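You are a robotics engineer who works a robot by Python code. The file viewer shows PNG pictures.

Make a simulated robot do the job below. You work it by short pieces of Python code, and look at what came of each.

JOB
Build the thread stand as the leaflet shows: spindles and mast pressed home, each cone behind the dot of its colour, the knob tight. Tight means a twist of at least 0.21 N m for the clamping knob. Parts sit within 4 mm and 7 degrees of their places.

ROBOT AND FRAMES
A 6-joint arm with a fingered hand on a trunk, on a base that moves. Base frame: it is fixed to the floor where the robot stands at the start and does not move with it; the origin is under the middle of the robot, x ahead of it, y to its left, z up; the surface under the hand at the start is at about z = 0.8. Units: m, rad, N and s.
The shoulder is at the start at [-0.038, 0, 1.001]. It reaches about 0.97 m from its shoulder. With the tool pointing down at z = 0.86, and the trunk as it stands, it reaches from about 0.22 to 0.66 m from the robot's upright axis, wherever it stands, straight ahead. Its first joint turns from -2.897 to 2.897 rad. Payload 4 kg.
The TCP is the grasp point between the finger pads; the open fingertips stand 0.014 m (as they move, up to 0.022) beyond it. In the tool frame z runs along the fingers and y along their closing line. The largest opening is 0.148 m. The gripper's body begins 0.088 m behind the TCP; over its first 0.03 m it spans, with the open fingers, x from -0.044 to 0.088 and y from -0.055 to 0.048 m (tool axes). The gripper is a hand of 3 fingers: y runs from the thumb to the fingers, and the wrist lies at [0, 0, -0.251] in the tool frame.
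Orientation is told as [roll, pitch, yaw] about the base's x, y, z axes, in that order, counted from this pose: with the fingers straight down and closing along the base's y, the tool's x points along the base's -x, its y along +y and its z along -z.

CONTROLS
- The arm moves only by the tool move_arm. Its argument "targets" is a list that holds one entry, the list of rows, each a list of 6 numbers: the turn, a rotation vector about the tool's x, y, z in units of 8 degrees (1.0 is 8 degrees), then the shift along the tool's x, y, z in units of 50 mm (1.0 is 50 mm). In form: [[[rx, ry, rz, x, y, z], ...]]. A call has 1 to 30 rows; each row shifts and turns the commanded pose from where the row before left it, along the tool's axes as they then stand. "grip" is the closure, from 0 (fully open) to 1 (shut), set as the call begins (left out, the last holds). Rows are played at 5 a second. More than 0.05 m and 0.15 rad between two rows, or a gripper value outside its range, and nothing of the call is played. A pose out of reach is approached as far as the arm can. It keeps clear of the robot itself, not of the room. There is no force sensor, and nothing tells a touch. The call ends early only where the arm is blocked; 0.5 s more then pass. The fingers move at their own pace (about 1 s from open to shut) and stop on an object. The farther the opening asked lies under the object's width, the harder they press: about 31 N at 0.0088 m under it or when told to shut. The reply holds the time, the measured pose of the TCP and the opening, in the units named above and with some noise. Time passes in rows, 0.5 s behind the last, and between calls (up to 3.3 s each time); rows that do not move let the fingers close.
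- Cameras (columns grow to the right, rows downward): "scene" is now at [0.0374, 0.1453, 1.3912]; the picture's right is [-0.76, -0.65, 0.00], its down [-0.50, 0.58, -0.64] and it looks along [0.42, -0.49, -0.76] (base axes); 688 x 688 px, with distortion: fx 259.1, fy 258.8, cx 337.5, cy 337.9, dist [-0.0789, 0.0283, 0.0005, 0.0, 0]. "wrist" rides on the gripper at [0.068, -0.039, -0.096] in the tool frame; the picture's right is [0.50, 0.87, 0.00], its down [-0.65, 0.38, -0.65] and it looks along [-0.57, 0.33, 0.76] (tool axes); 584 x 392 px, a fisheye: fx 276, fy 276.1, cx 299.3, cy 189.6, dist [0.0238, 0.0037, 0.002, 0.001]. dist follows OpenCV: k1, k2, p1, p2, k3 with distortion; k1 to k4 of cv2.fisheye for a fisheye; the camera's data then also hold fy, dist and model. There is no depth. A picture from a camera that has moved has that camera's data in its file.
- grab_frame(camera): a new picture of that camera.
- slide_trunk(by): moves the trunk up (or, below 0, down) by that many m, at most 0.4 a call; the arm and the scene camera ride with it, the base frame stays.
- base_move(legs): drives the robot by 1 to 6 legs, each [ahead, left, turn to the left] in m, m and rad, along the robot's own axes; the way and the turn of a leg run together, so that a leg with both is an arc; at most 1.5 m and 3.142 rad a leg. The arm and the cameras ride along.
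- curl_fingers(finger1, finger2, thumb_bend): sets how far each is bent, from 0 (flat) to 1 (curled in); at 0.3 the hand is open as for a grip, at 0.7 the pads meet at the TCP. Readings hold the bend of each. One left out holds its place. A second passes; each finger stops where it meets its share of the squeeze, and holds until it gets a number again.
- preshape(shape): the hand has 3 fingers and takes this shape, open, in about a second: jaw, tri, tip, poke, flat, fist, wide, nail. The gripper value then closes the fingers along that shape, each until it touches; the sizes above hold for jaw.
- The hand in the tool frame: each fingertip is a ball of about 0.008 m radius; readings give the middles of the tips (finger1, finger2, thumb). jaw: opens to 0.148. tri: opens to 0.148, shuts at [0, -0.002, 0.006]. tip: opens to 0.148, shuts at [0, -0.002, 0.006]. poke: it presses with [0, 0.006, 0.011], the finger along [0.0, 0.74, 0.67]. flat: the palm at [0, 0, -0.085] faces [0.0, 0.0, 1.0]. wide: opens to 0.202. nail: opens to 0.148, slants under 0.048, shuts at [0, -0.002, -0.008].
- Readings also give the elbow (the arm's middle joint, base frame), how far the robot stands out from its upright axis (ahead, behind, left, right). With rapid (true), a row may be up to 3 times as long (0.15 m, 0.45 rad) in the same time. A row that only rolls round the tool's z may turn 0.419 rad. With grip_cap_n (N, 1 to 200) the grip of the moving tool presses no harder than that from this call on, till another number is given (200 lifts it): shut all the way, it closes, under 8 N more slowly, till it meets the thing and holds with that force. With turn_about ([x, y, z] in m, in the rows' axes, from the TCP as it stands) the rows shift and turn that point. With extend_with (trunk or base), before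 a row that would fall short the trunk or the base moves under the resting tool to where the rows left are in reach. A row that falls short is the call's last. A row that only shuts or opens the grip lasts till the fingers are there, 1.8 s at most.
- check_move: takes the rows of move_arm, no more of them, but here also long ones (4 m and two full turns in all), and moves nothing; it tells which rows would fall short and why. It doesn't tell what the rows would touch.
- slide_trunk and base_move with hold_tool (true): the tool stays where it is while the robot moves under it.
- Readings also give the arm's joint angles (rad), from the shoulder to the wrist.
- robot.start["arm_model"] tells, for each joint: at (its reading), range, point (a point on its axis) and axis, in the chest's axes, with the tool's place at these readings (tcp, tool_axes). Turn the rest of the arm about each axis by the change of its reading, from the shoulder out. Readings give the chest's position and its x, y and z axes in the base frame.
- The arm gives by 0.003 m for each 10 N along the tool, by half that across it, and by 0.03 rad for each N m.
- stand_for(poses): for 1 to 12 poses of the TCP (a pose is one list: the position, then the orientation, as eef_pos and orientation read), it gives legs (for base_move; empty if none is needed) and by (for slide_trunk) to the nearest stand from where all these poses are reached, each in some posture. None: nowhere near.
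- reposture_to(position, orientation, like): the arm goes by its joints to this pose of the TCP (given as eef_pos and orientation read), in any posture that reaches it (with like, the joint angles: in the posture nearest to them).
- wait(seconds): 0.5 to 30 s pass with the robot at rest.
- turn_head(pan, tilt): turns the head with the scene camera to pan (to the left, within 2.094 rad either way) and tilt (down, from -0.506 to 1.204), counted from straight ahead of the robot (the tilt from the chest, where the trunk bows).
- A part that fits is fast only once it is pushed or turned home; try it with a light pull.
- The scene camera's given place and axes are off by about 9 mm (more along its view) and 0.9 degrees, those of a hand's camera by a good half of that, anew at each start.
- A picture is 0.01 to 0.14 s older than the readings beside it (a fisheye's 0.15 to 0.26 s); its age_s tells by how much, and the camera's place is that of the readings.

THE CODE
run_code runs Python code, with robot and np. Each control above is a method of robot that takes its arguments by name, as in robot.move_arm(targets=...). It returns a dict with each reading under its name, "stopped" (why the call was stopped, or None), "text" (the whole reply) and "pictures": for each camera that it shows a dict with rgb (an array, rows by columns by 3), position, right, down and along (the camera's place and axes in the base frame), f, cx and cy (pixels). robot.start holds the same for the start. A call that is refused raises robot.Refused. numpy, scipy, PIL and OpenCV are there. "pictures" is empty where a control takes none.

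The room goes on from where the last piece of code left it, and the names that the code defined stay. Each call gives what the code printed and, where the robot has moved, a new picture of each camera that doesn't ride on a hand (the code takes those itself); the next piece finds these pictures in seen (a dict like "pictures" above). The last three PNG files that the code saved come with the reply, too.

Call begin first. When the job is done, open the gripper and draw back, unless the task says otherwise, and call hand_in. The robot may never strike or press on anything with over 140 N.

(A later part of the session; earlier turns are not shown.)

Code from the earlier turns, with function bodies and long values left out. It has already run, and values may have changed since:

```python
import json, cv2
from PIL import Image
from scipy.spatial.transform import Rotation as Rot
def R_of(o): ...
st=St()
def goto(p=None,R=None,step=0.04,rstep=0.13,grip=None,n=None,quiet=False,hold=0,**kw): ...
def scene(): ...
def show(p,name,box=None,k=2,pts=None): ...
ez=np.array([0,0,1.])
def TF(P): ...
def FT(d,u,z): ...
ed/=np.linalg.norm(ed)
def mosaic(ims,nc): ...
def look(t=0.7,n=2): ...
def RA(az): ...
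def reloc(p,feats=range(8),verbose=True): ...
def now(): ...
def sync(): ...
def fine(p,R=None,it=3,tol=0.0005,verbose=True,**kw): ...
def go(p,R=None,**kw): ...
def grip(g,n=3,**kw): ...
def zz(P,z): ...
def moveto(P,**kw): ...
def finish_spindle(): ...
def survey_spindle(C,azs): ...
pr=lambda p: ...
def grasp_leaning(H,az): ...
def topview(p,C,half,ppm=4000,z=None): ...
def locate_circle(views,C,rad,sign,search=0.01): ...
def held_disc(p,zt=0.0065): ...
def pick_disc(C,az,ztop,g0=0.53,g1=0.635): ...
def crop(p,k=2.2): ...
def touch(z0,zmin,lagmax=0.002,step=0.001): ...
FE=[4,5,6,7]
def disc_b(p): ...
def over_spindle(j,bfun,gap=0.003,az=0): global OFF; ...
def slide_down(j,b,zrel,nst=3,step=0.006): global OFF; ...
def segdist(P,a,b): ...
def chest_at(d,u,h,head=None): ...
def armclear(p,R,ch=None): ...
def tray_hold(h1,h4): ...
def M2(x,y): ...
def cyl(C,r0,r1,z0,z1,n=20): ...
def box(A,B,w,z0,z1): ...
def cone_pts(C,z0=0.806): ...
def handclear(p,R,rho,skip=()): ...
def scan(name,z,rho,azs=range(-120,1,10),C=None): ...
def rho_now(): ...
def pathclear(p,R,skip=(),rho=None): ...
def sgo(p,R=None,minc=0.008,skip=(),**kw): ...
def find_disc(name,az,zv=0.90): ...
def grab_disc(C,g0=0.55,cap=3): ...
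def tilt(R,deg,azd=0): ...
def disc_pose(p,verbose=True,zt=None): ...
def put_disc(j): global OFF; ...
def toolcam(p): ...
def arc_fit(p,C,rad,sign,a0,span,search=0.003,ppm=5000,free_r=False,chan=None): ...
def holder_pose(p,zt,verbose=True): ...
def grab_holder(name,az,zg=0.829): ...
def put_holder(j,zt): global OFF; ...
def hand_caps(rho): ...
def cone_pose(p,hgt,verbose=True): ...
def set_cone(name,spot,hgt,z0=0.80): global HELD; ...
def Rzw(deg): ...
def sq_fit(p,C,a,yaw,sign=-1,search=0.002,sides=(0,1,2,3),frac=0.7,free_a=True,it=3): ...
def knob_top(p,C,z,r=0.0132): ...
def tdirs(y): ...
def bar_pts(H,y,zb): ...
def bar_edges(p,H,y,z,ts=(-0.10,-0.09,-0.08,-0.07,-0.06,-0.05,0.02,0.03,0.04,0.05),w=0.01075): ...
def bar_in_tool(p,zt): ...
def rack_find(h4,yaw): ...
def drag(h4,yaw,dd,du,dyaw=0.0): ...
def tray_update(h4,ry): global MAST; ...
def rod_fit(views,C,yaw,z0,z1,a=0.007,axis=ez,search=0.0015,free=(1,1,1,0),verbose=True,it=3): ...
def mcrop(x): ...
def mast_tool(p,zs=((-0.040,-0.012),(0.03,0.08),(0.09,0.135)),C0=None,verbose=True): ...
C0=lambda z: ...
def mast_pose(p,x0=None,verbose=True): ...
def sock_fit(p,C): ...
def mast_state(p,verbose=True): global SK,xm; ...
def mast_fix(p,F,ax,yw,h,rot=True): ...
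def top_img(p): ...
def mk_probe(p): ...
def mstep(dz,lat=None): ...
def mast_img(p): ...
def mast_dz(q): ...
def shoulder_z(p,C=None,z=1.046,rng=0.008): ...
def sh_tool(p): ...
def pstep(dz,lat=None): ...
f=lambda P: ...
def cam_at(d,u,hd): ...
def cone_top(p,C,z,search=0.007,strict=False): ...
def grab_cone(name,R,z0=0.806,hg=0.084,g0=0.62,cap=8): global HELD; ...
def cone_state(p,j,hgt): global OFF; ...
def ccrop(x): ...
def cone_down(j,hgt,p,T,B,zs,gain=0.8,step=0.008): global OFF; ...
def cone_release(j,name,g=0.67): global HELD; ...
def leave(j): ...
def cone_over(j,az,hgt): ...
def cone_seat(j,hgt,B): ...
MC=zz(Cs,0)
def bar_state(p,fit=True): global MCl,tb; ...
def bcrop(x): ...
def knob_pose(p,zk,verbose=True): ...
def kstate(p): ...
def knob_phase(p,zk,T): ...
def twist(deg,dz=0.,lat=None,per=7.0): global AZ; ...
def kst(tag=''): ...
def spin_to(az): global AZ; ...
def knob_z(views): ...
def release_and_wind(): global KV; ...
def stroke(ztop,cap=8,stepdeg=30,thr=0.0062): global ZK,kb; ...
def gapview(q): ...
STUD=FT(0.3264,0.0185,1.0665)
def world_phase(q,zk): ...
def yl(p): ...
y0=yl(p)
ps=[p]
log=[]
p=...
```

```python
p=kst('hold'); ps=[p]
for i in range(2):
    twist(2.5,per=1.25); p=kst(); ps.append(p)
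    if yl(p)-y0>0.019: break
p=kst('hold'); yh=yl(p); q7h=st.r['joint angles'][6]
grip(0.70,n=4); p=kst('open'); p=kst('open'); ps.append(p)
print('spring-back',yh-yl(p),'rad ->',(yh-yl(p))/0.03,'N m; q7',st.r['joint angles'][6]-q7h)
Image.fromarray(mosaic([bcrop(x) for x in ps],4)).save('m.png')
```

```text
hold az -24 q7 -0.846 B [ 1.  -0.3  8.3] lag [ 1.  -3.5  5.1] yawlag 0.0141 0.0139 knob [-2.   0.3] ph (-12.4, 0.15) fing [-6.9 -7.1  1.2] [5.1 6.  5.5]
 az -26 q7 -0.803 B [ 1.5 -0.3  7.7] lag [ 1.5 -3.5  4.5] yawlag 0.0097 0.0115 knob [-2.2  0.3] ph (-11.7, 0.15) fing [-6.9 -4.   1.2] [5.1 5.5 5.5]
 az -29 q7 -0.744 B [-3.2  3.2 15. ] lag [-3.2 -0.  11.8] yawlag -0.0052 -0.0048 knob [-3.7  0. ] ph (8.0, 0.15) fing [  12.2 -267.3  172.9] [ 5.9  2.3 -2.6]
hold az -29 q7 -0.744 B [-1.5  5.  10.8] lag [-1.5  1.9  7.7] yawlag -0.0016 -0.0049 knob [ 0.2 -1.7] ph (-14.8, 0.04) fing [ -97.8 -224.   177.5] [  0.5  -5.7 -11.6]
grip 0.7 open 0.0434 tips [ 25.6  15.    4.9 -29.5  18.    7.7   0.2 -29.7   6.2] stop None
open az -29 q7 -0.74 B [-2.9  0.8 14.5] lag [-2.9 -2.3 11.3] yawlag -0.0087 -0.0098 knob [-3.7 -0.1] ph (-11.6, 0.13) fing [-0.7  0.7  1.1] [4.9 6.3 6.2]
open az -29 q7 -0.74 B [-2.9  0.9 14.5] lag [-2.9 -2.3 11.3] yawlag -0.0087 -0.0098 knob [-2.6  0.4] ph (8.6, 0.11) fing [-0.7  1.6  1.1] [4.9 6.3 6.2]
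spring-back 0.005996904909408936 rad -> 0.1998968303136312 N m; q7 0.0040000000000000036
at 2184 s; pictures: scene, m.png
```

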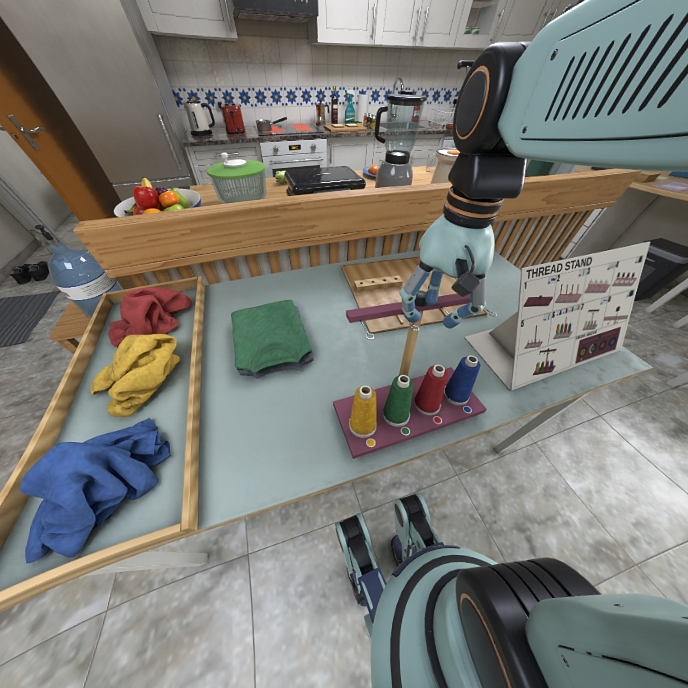

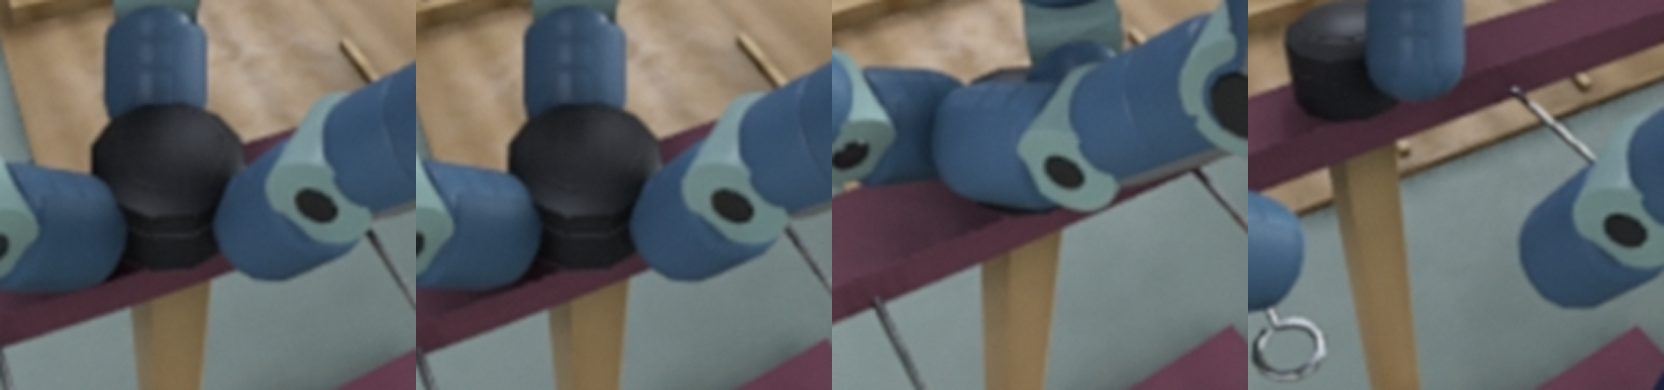

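```python
p=look(0.5,2); s=scene()
print(TF(p['fp']),TF(st.p),[TF(p['fp']+p['fR']@np.array(t)) for t in st.r['fingertips']])
Image.fromarray(cv2.resize(p['rgb'][::-1,::-1],None,fx=2,fy=2,interpolation=cv2.INTER_CUBIC)).save('w.png')
show(s,'s.png',box=(310,240,530,470),k=4)
```

```text
[0.3232 0.0195 1.0802] [0.3259 0.0218 1.0697] [array([0.3232, 0.0491, 1.0753]), array([0.3488, 0.0042, 1.0742]), array([0.2975, 0.0045, 1.0739])]
at 2184 s; pictures: scene, w.png, s.png
```

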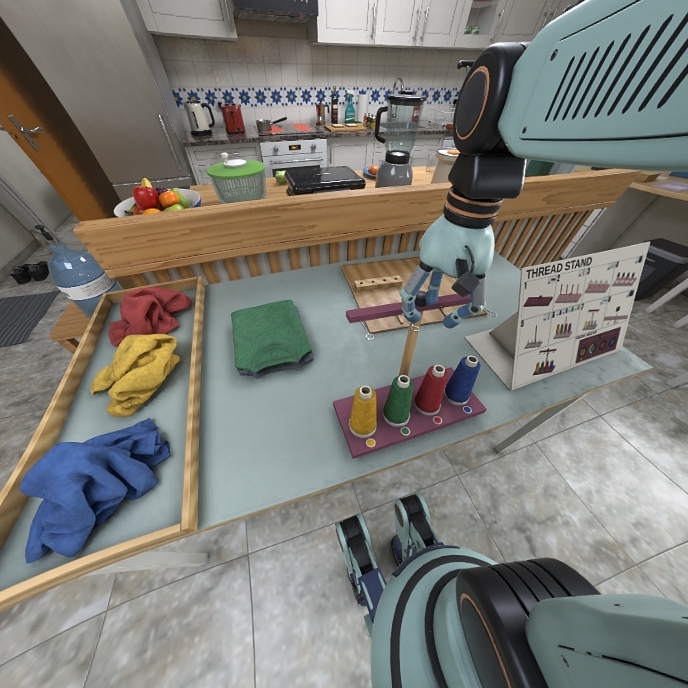

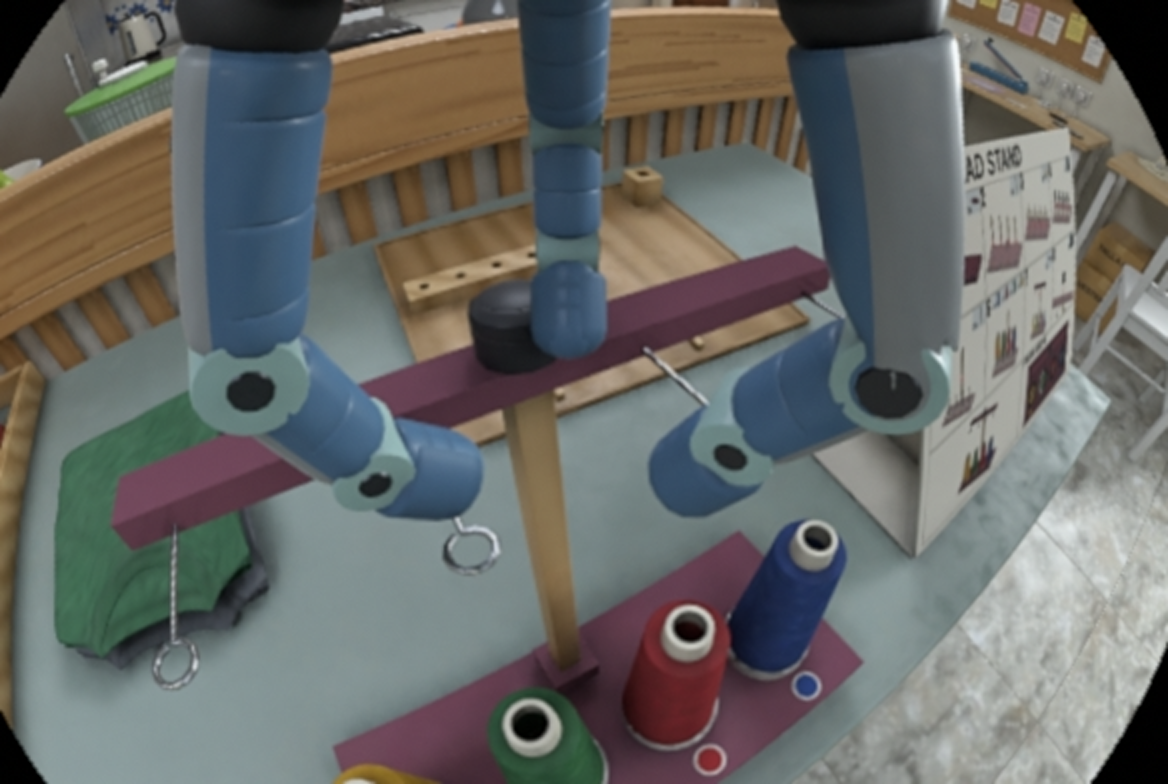

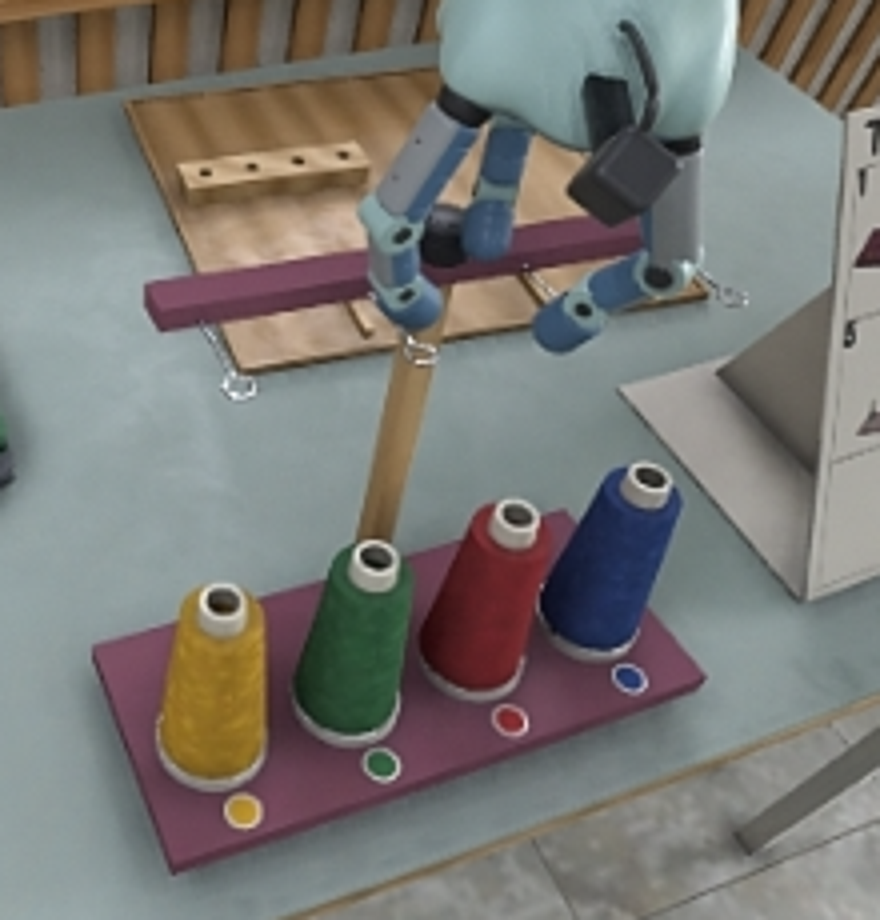

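```python
ps=[]
for i in range(4):
    goto(st.p-ed*0.012,quiet=True,step=0.001); p=look(0.5,1); ps.append(p); print(TF(p['fp']),np.round(TF(p['fp']-st.p)*1000,1),st.r['stopped'])
Image.fromarray(mosaic([x['rgb'][::-1,::-1] for x in ps],2)).save('w.png')
s=scene(); show(s,'s.png',box=(310,240,530,470),k=4)
```

```text
[0.3104 0.0191 1.0804] [-3.5 -2.7 10.7] None
[0.2983 0.0183 1.0808] [-3.6 -3.5 11.1] None
[0.2868 0.0182 1.0807] [-3.1 -3.6 11. ] None
[0.2774 0.0194 1.0769] [-0.5 -2.4  7.3] None
at 2198 s; pictures: scene, w.png, s.png
```

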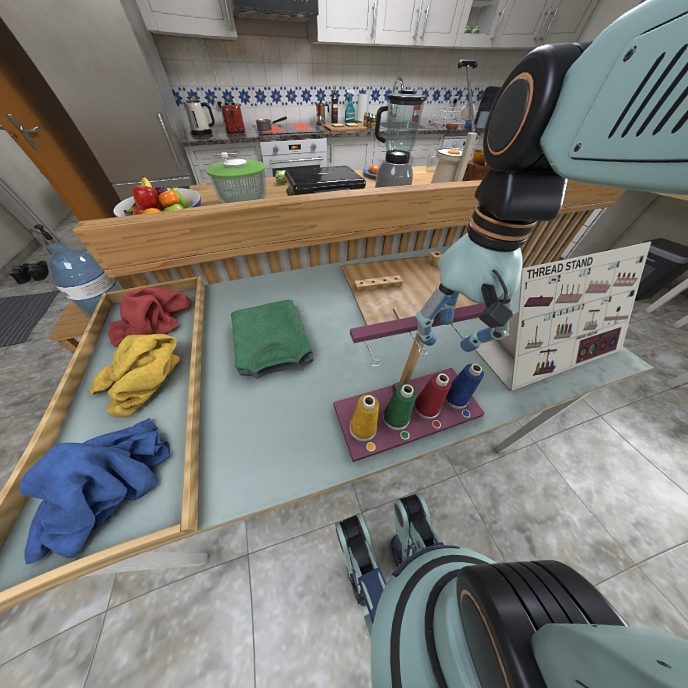

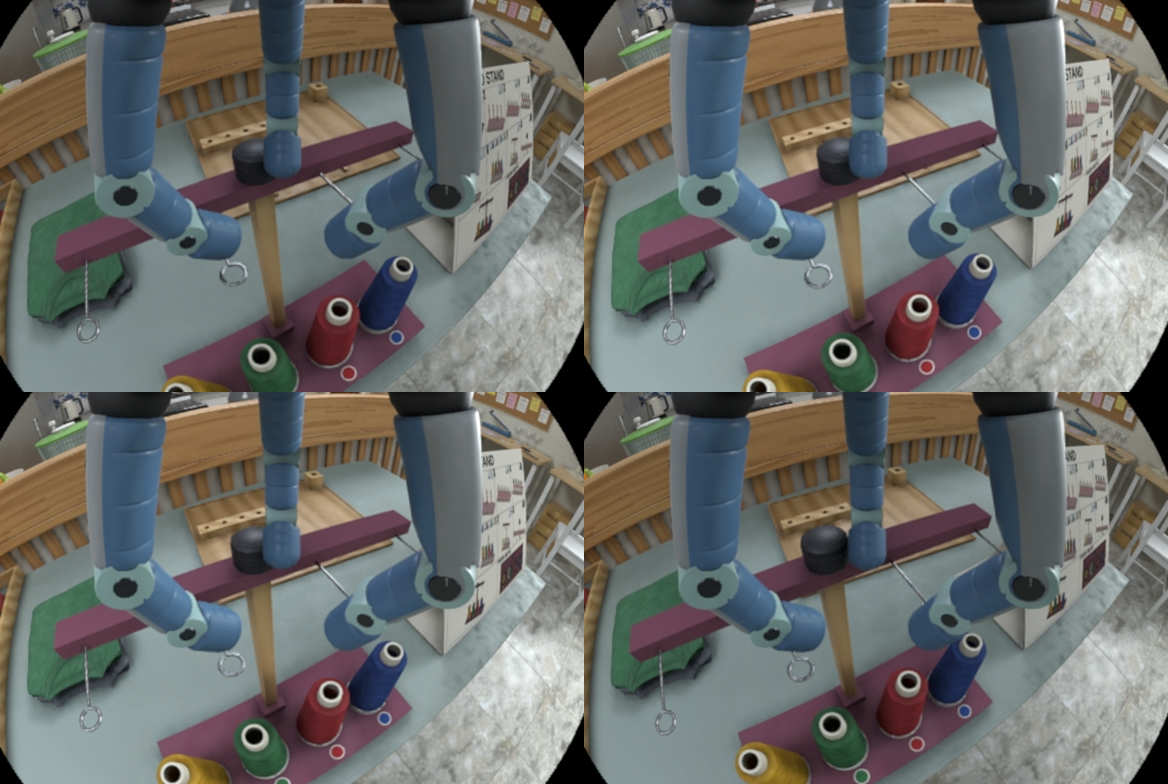

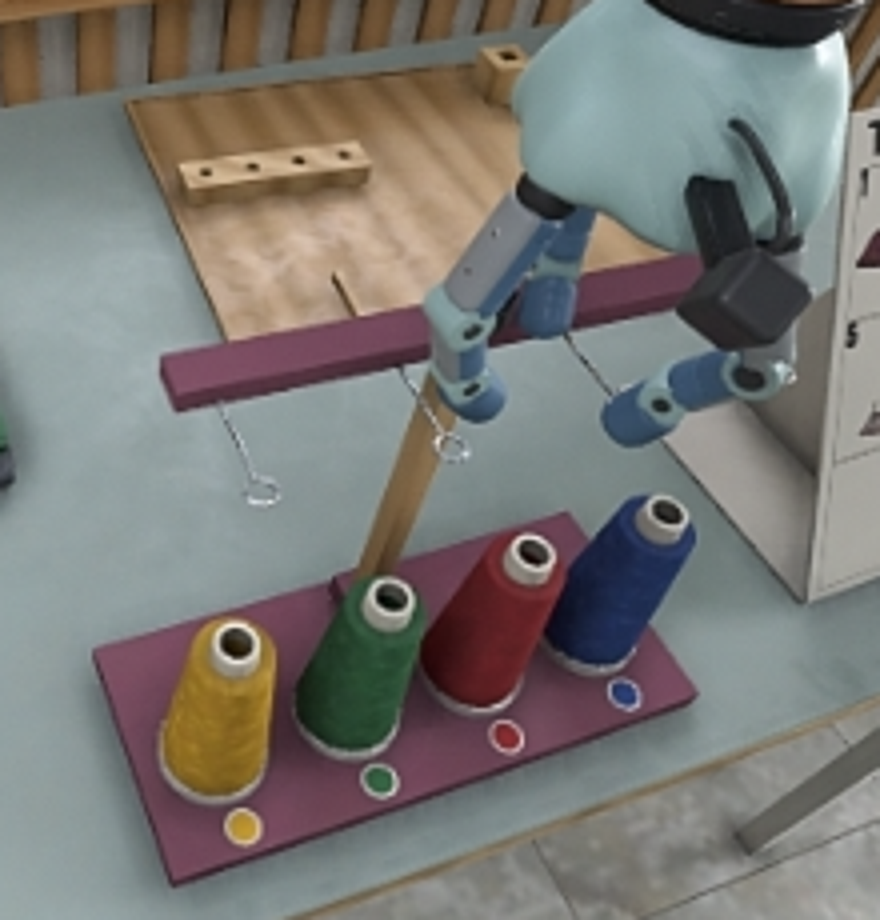

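```python
goto(st.p+ez*0.03,quiet=True,step=0.008); sync(); print('lag reset',TF(st.p)); grip(0.45,n=2,grip_cap_n=200)
RV=[]
for d,u,z,az in [(0.25,0.018,1.11,0),(0.25,0.10,1.11,-25),(0.26,-0.04,1.11,25)]:
    go(FT(d,u,z),RA(az),quiet=True); q=look(); RV.append(q); reloc(q,FE)
Image.fromarray(mosaic([x['rgb'][::-1,::-1] for x in RV],3)).save('w.png')
grip(0.62,n=2); go(zz(STUD,1.11),RA(0),quiet=True); AZ=0.
moveto(zz(STUD,1.088),step=0.008); KV=[]
for az in (0,-50,-100,-180,45):
    if az!=AZ: spin_to(az)
    q=look(); KV.append(q)
X=knob_z(KV); print('knob top',TF(X))
for q,az in zip(KV,(0,-50,-100,-180,45)):
    zk=q['fp'][2]-X[2]; T,_=knob_pose(q,zk,False); ph=knob_phase(q,zk,T); azm=np.degrees(np.arctan2(*(TF(q['fR']@np.array([-0.866,0.5,0]))[[1,0]])))
    print(az,round(azm,1),ph,'world phase',round((ph[0]+azm+15)%30-15,1),'bar yaw',round(np.degrees(bar_edges(q,MC,0.0,1.056,ts=(-0.08,-0.07,-0.06,-0.05,-0.04,-0.03,-0.02,0.02,0.03,0.04,0.05,0.06,0.07,0.08))[1]),2))
Image.fromarray(mosaic([bcrop(x) for x in KV],3)).save('m.png')
```

```text
lag reset [0.2764 0.0195 1.1065]
grip 0.45 open 0.0805 tips [ 40.8  23.9   5.4 -42.6  23.6   5.3   0.  -49.    5.8] stop None
reloc [4, 5, 6, 7] d,u,z mm [1.63 1.19 0.56] yaw 0.002 px 0.02
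reloc [4, 5, 6, 7] d,u,z mm [1.42 1.25 0.68] yaw 0.0002 px 0.02
reloc [4, 5, 6, 7] d,u,z mm [1.19 0.98 0.37] yaw 0.0001 px 0.02
grip 0.62 open 0.0551 tips [ 30.6  18.3   5.8 -31.4  17.7   5.2   0.  -35.4   5.8] stop None
knob top [0.3266 0.0199 1.0728]
0 0.1 (-10.5, 0.18) world phase -10.4 bar yaw -0.26
-50 -49.8 (11.3, 0.19) world phase -8.5 bar yaw -1.38
-100 -99.9 (0.7, 0.18) world phase -9.2 bar yaw -1.32
-180 -179.7 (-12.5, 0.12) world phase -12.2 bar yaw -0.95
45 45.2 (3.6, 0.11) world phase -11.2 bar yaw -1.41
at 2220 s; pictures: scene, w.png, m.png
```

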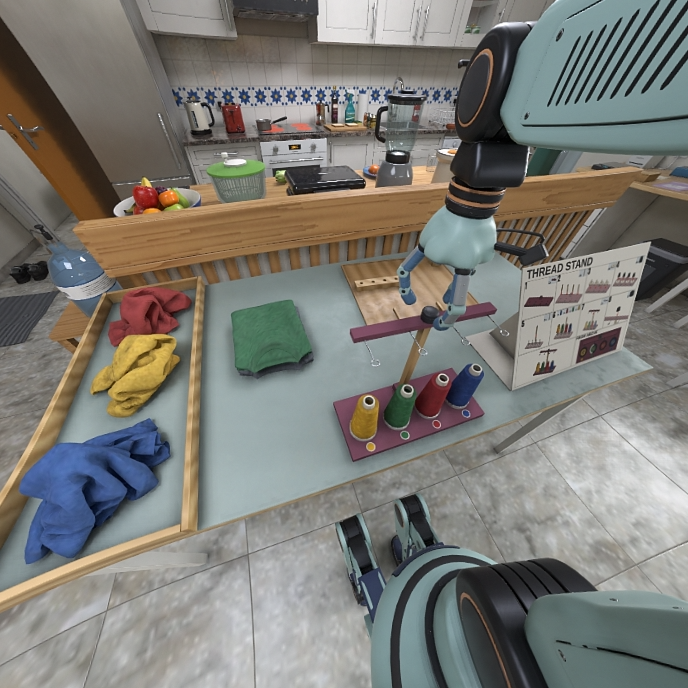

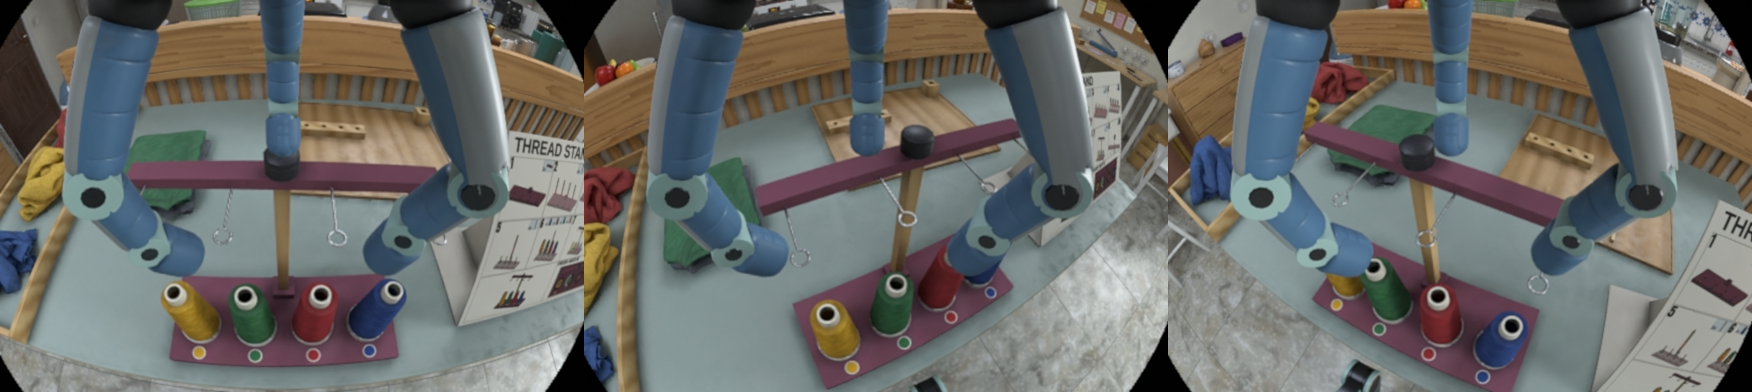

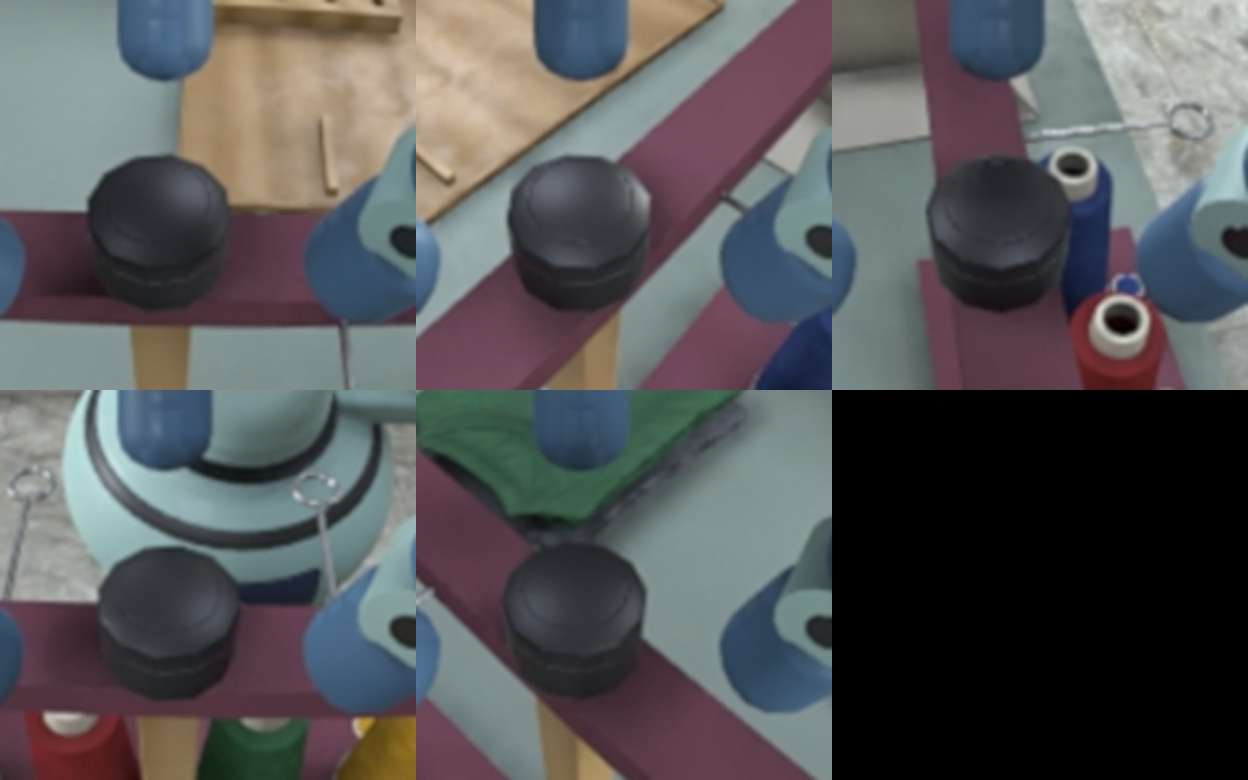

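```python
STUD=FT(0.3266,0.0196,1.0665)
grip(0.70,n=2); spin_to(0); moveto(zz(STUD,1.078),step=0.004); fine(zz(STUD,1.0735),it=2,tol=0.0006)
def ksnap(tag):
    p=look(0.5,2); C,r,e=knob_top(p,STUD,1.0728); v=TF(C-STUD); h=p['position'][2]-1.0728
    o,yb,e2=bar_edges(p,MC,np.radians(-1.0),1.056,ts=(-0.03,-0.027,-0.024,-0.021,-0.018,0.018,0.021,0.024,0.027,0.03))
    print(tag,'cmd',round(st.p[2],4),'z',round(p['fp'][2],4),'eef',p['tp'][2],'lag',np.round(TF(p['fp']-st.p)*1000,1),'knob d,u',np.round(v[:2]*1000,1),'-> rise %.1f'%(v[0]*h/0.0915*1000),'bar far edge %.1f'%(o*1000),np.round(np.array(st.r['fingertips'])[:,2]*1000,1)); return p
ps=[ksnap('open')]
grip(1.0,n=7,grip_cap_n=6); ps.append(ksnap('held'))
for i in range(3):
    goto(st.p+ez*0.001,quiet=True); ps.append(ksnap('pull'))
goto(st.p-ez*0.003,quiet=True,step=0.001); ps.append(ksnap('back'))
Image.fromarray(mosaic([bcrop(x) for x in ps],3)).save('m.png')
```

```text
grip 0.7 open 0.0432 tips [ 24.8  14.4   6.4 -25.   13.4   5.   -0.4 -28.8   6.7] stop None
fine it 1 err [-0.72 -0.04 -0.67] [ 0.     -0.001   0.0031]
open cmd 1.074 z 1.0729 eef 1.0733 lag [-0.1  0.  -1.1] knob d,u [0.4 0.3] -> rise 0.4 bar far edge 0.5 [6.4 5.5 5.1]
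grip 1.0 open 0.0243 tips [ 17.2  10.3   5.  -18.2   9.5   6.8   0.2 -19.5   6.1] stop None
held cmd 1.074 z 1.0721 eef 1.0731 lag [ 0.3 -0.1 -1.9] knob d,u [0.3 0.1] -> rise 0.3 bar far edge 0.7 [5.  6.8 6.1]
pull cmd 1.075 z 1.0734 eef 1.0738 lag [ 0.6 -0.1 -1.6] knob d,u [0.9 0.1] -> rise 1.0 bar far edge 1.6 [5.8 6.8 6.1]
pull cmd 1.076 z 1.0738 eef 1.074 lag [ 0.9  0.1 -2.2] knob d,u [1.5 0.4] -> rise 1.6 bar far edge 1.7 [5.8 6.8 6.1]
pull cmd 1.077 z 1.0738 eef 1.0749 lag [ 0.5 -0.  -3.2] knob d,u [0.6 0.3] -> rise 0.6 bar far edge 1.2 [5.8 6.8 6.1]
back cmd 1.074 z 1.0728 eef 1.0717 lag [ 0.2 -0.  -1.2] knob d,u [0.3 0. ] -> rise 0.3 bar far edge 0.7 [5.8 6.8 6.1]
at 2232 s; pictures: scene, m.png
```

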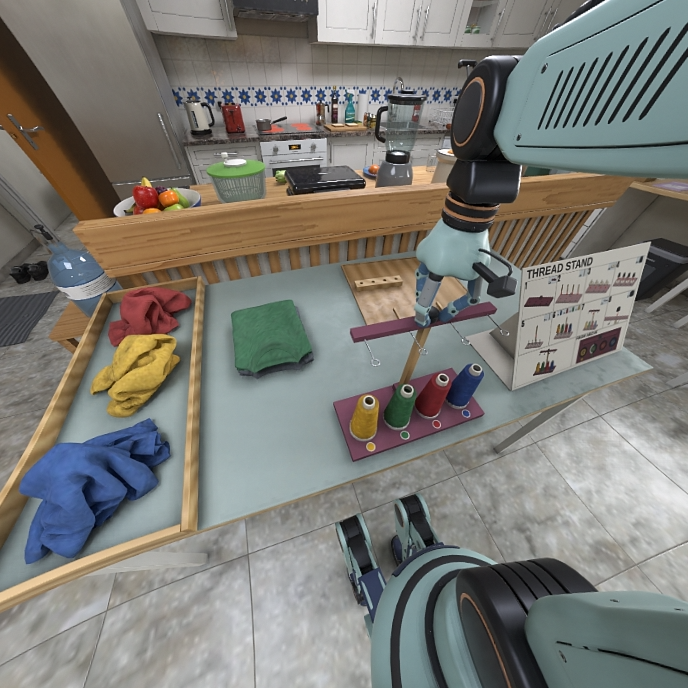

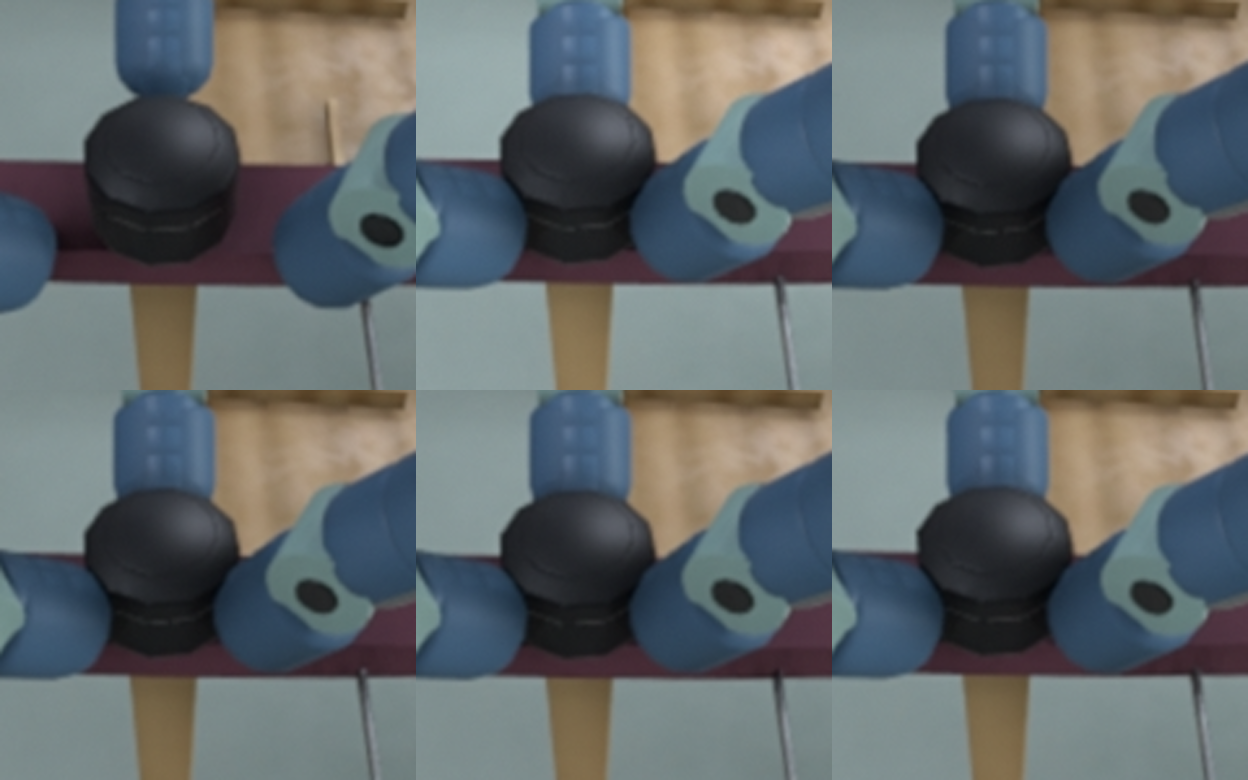

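```python
grip(0.70,n=4); spin_to(30); fine(zz(STUD,1.0738),it=2,tol=0.0006); p=look(0.5,1); lf=(p['fp']-st.p)[2]; z0c=st.p[2]
def psn(tag):
    p=look(0.5,1); print(tag,'cmd',round(st.p[2],4),'z',round(p['fp'][2],4),'load mm',round(((p['fp']-st.p)[2]-lf)*1000,1),'lat',np.round(TF(p['fp']-STUD)[:2]*1000,1),np.round(np.array(st.r['fingertips']).ravel()*1000,1)); return p
grip(1.0,n=7,grip_cap_n=10); goto(st.p-ez*0.002,quiet=True); ps=[psn('10')]
grip(1.0,n=2,grip_cap_n=22)
for i in range(6):
    goto(st.p-ez*0.002,quiet=True,step=0.001); p=psn('22'); ps.append(p)
    if (p['fp']-st.p)[2]-lf>0.0078 or p['fp'][2]<1.0675 or np.linalg.norm((p['fp']-STUD)[:2])>0.003: break
load=(p['fp']-st.p)[2]-lf
goto(st.p+ez*(load-0.001),quiet=True,step=0.002,grip=1.0,grip_cap_n=8); p=psn('unloaded')
goto(st.p+ez*0.003,quiet=True,grip=0.70,n=4); p=psn('open'); ps.append(p)
goto(st.p+ez*0.03,quiet=True,step=0.008)
Image.fromarray(mosaic([bcrop(x) for x in ps],4)).save('m.png')
```

```text
grip 0.7 open 0.0439 tips [ 26.2  15.9   6.4 -26.3  15.2   5.9   0.  -29.5   5.8] stop None
fine it 1 err [-0.38 -0.45  0.76] [ 0.001   0.0007 -0.0004]
grip 1.0 open 0.0225 tips [ 15.9  10.4   6.  -16.6   9.3   5.7  -0.2 -19.7   5.3] stop None
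10 cmd 1.0737 z 1.0739 load mm 1.3 lat [0.1 0.2] [ 15.6   8.3   6.  -16.6   9.3   5.7  -0.2 -19.7   5.3]
grip 1.0 open 0.0236 tips [ 16.3   9.    4.9 -17.    8.6   5.8  -0.3 -17.6   4.9] stop None
22 cmd 1.0717 z 1.0722 load mm 1.6 lat [-0.1  0.1] [ 15.3   9.4   5.6 -16.5   8.7   7.   -0.3 -17.6   4.9]
22 cmd 1.0697 z 1.0715 load mm 3.0 lat [-0.5 -0.6] [ 15.1  10.3   4.5 -16.4  10.1   6.1  -0.3 -17.6   4.9]
22 cmd 1.0677 z 1.0713 load mm 4.7 lat [-0.1 -0.6] [ 15.1   8.6   4.8 -16.4  10.1   6.1  -0.3 -17.6   4.9]
22 cmd 1.0657 z 1.0706 load mm 6.0 lat [-0.2 -0.2] [ 15.1   8.6   4.8 -15.4   9.7   5.1  -0.3 -17.6   4.9]
22 cmd 1.0637 z 1.0707 load mm 8.2 lat [-0.3 -0.4] [ 14.3  10.3   5.1 -16.4  10.4   5.1  -0.3 -17.6   4.9]
unloaded cmd 1.0709 z 1.0719 load mm 2.2 lat [-0.8  0.3] [ 15.5   9.5   5.1 -17.    8.2   5.9   0.4 -19.5   4.7]
open cmd 1.0739 z 1.0725 load mm -0.3 lat [-0.6 -1.2] [ 25.8  15.    6.1 -26.1  15.    5.9   0.  -29.8   5.8]
at 2251 s; pictures: scene, m.png
```

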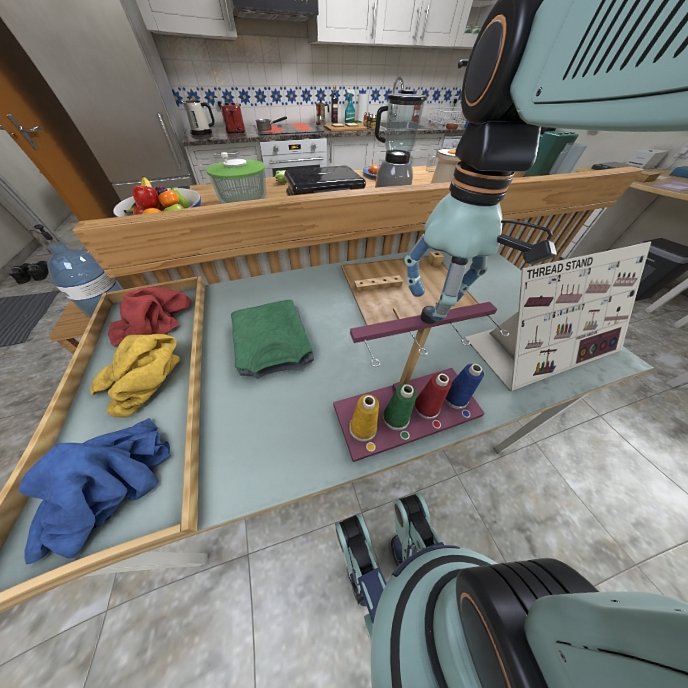

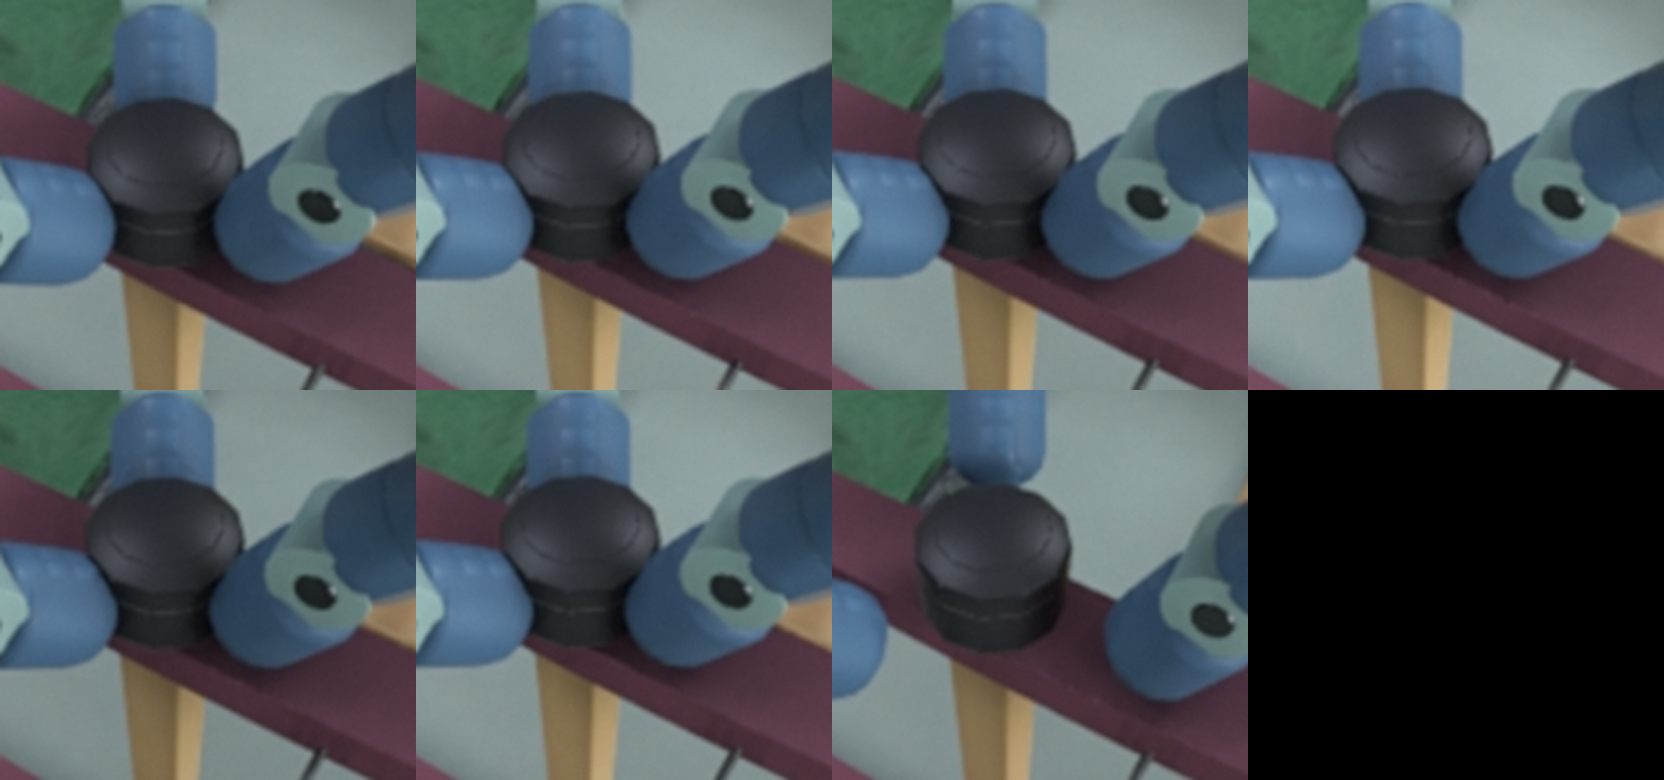

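```python
import inspect
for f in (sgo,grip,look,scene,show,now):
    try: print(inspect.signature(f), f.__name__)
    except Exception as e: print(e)
print(now())
r=sgo(FT(0.30,0.018,1.15),RA(0))
print(now())
look()
```

```text
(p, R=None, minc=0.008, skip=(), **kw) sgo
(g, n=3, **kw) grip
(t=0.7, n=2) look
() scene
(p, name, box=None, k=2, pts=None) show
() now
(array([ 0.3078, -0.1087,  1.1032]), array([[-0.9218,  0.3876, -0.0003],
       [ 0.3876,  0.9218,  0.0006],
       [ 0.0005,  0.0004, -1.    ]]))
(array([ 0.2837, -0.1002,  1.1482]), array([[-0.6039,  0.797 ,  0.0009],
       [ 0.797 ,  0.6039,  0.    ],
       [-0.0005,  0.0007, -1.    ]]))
at 2253 s; pictures: scene
```

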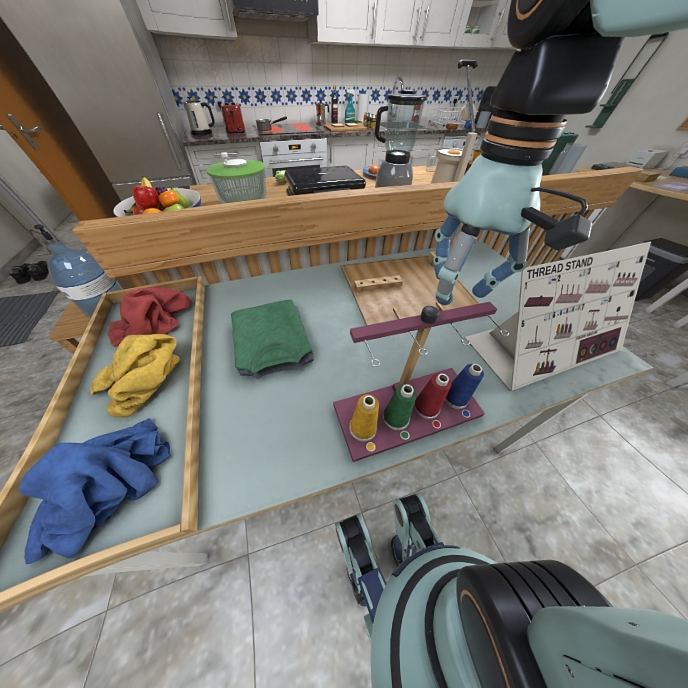

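```python
from PIL import Image
ps=robot.grab_frame(camera="scene")["pictures"]["scene"]
pw=robot.grab_frame(camera="wrist")["pictures"]["wrist"]
Image.fromarray(ps["rgb"]).crop((320,280,520,480)).resize((1000,1000),Image.LANCZOS).save("f1.png")
Image.fromarray(ps["rgb"]).crop((500,230,670,400)).resize((1020,1020),Image.LANCZOS).save("f2.png")
Image.fromarray(pw["rgb"]).resize((1168,784),Image.LANCZOS).save("f3.png")
```

```text
at 2253 s; pictures: f1.png, f2.png, f3.png
```

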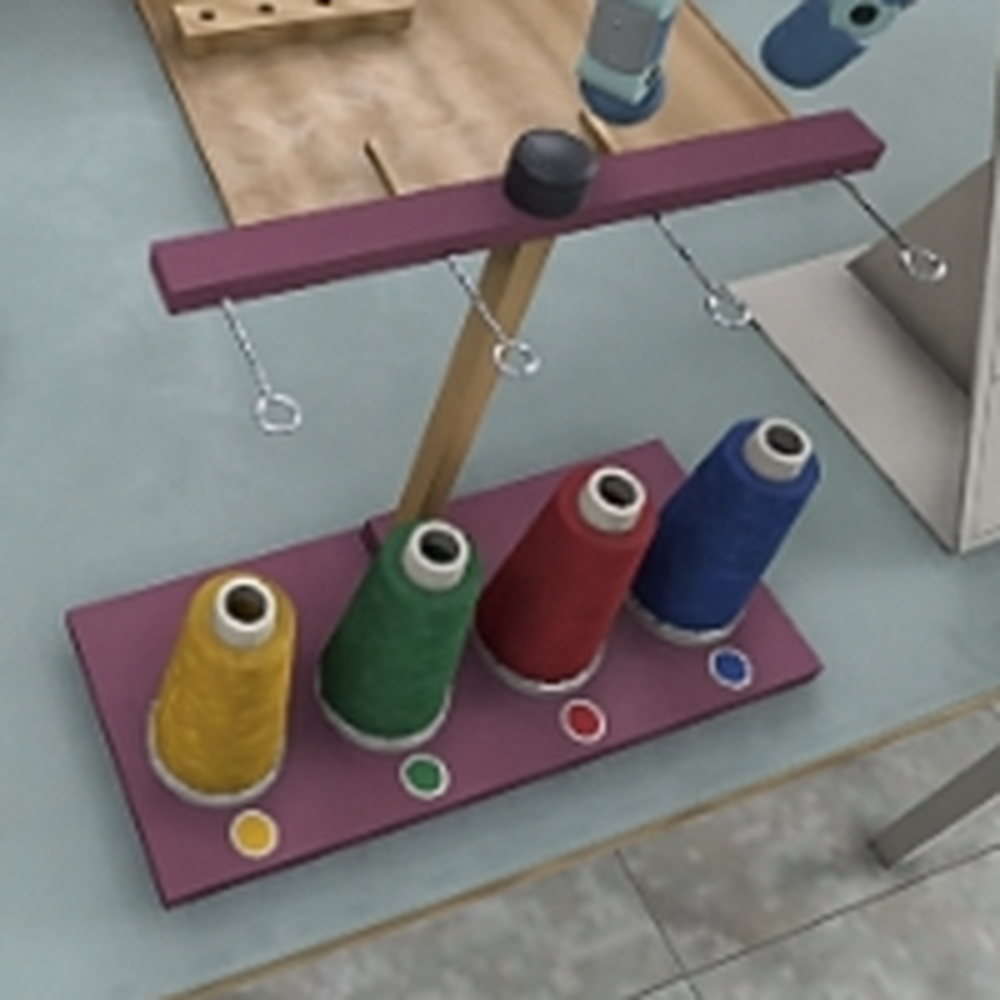

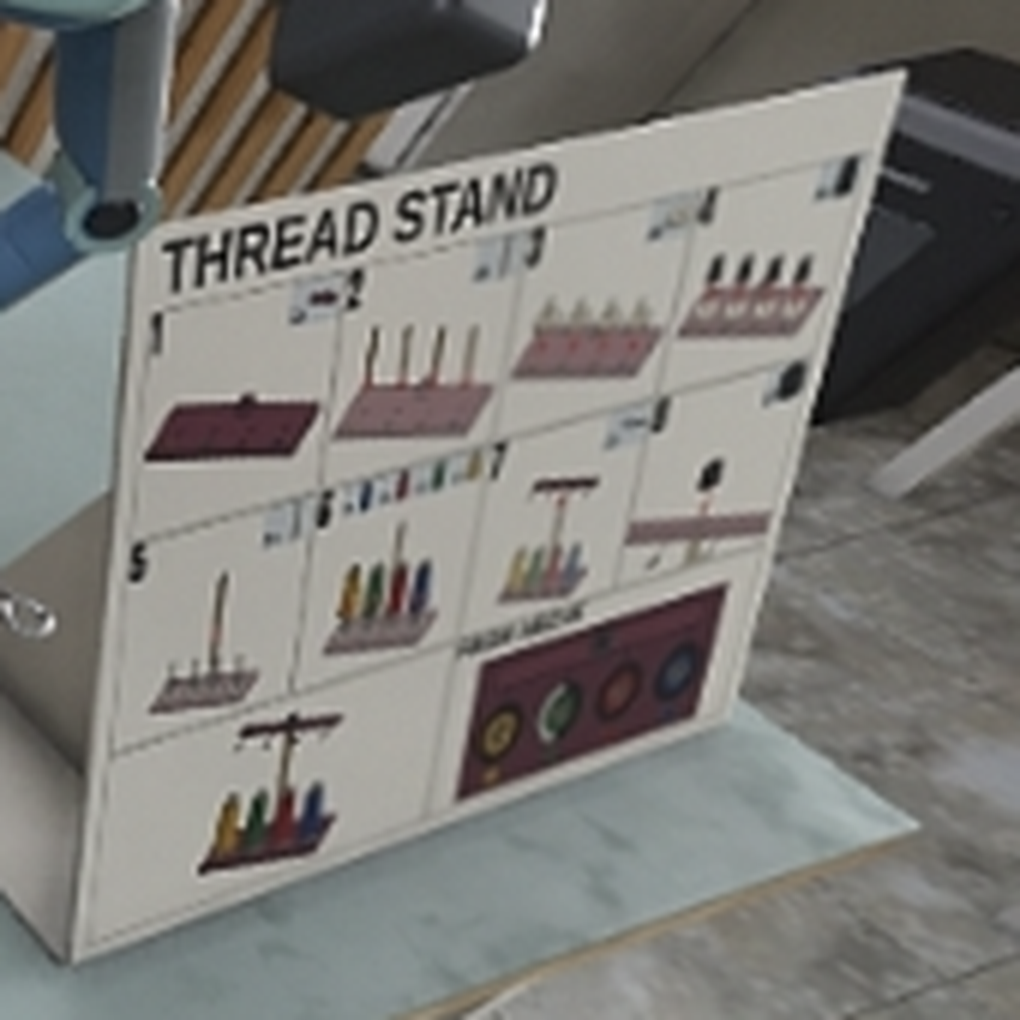

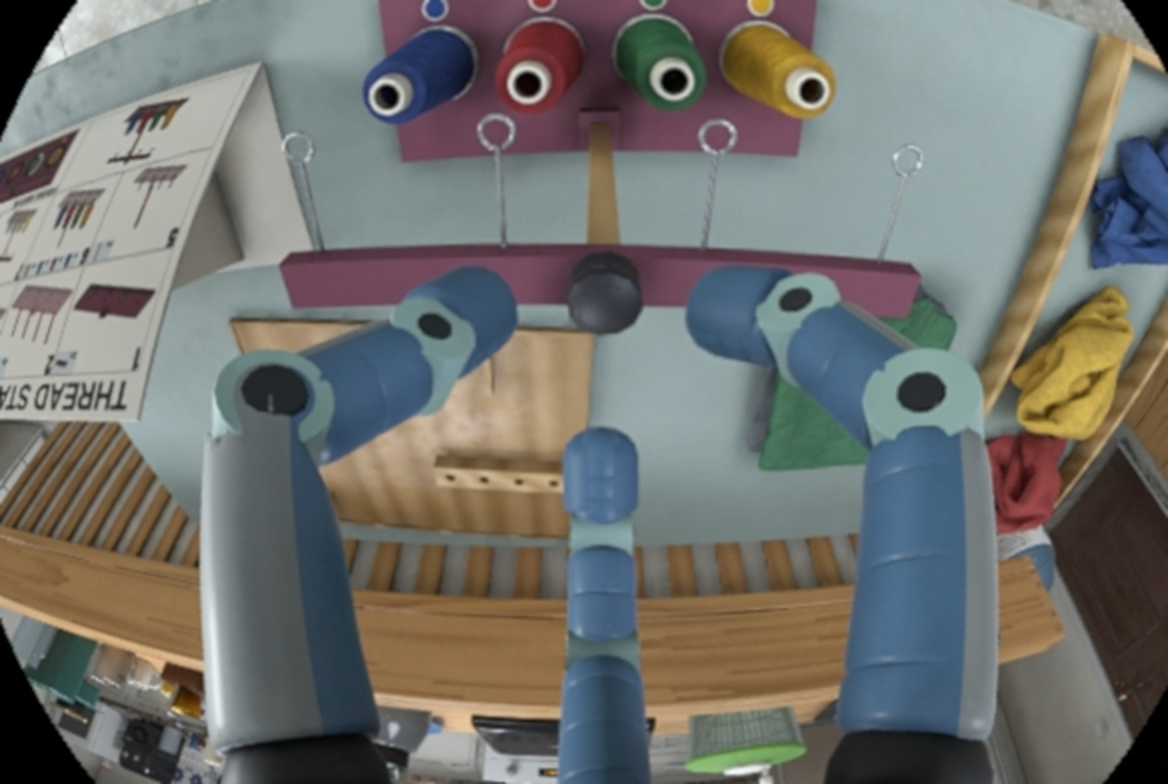

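```python
r=sgo(FT(0.30,0.30,1.16),RA(0))
grip(0.0,grip_cap_n=200)
print(now())
r=robot.wait(seconds=2)
print(r["text"][:600])
ps=robot.grab_frame(camera="scene")["pictures"]["scene"]
Image.fromarray(ps["rgb"]).crop((320,280,520,480)).resize((1000,1000),Image.LANCZOS).save("f1.png")
```

```text
grip 0.0 open 0.1461 tips [ 70.3  42.    5.4 -71.   40.2   6.4   0.1 -81.9   6.5] stop None
(array([0.3932, 0.159 , 1.1588]), array([[-0.6071,  0.7946,  0.0004],
       [ 0.7946,  0.6071,  0.0015],
       [ 0.0009,  0.0012, -1.    ]]))
t: 2258.4
eef_pos: [0.3929, 0.1586, 1.1588]
orientation: [0.001, 0.001, -0.92]
opening: 0.1461
shape: jaw
bend: [0.3, 0.3, 0.31]
fingertips: [[0.0703, 0.042, 0.0054], [-0.071, 0.0402, 0.0064], [0.0001, -0.0819, 0.0065]]
joint angles: [-0.716, -0.084, 0.0, 1.395, -0.136, 1.67, -0.358]
elbow: [0.065, 0.0615, 1.3397]
trunk travel left (down, up): [-0.12, 0.197]
robot x, y, heading: [0.0226, 0.0788, -0.4]
stands out: [0.404, 0.317, 0.353, 0.26]
chest position: [-0.039, 0.1044, 0.9766]
chest axes: [[0.9021, -0.3782, -0.2075], [0.3867, 0.9222, 0.0], [0.1914, -0.0802, 0.9782]]
head pan, tilt: [-0.3,
at 2258 s; pictures: scene, f1.png
```

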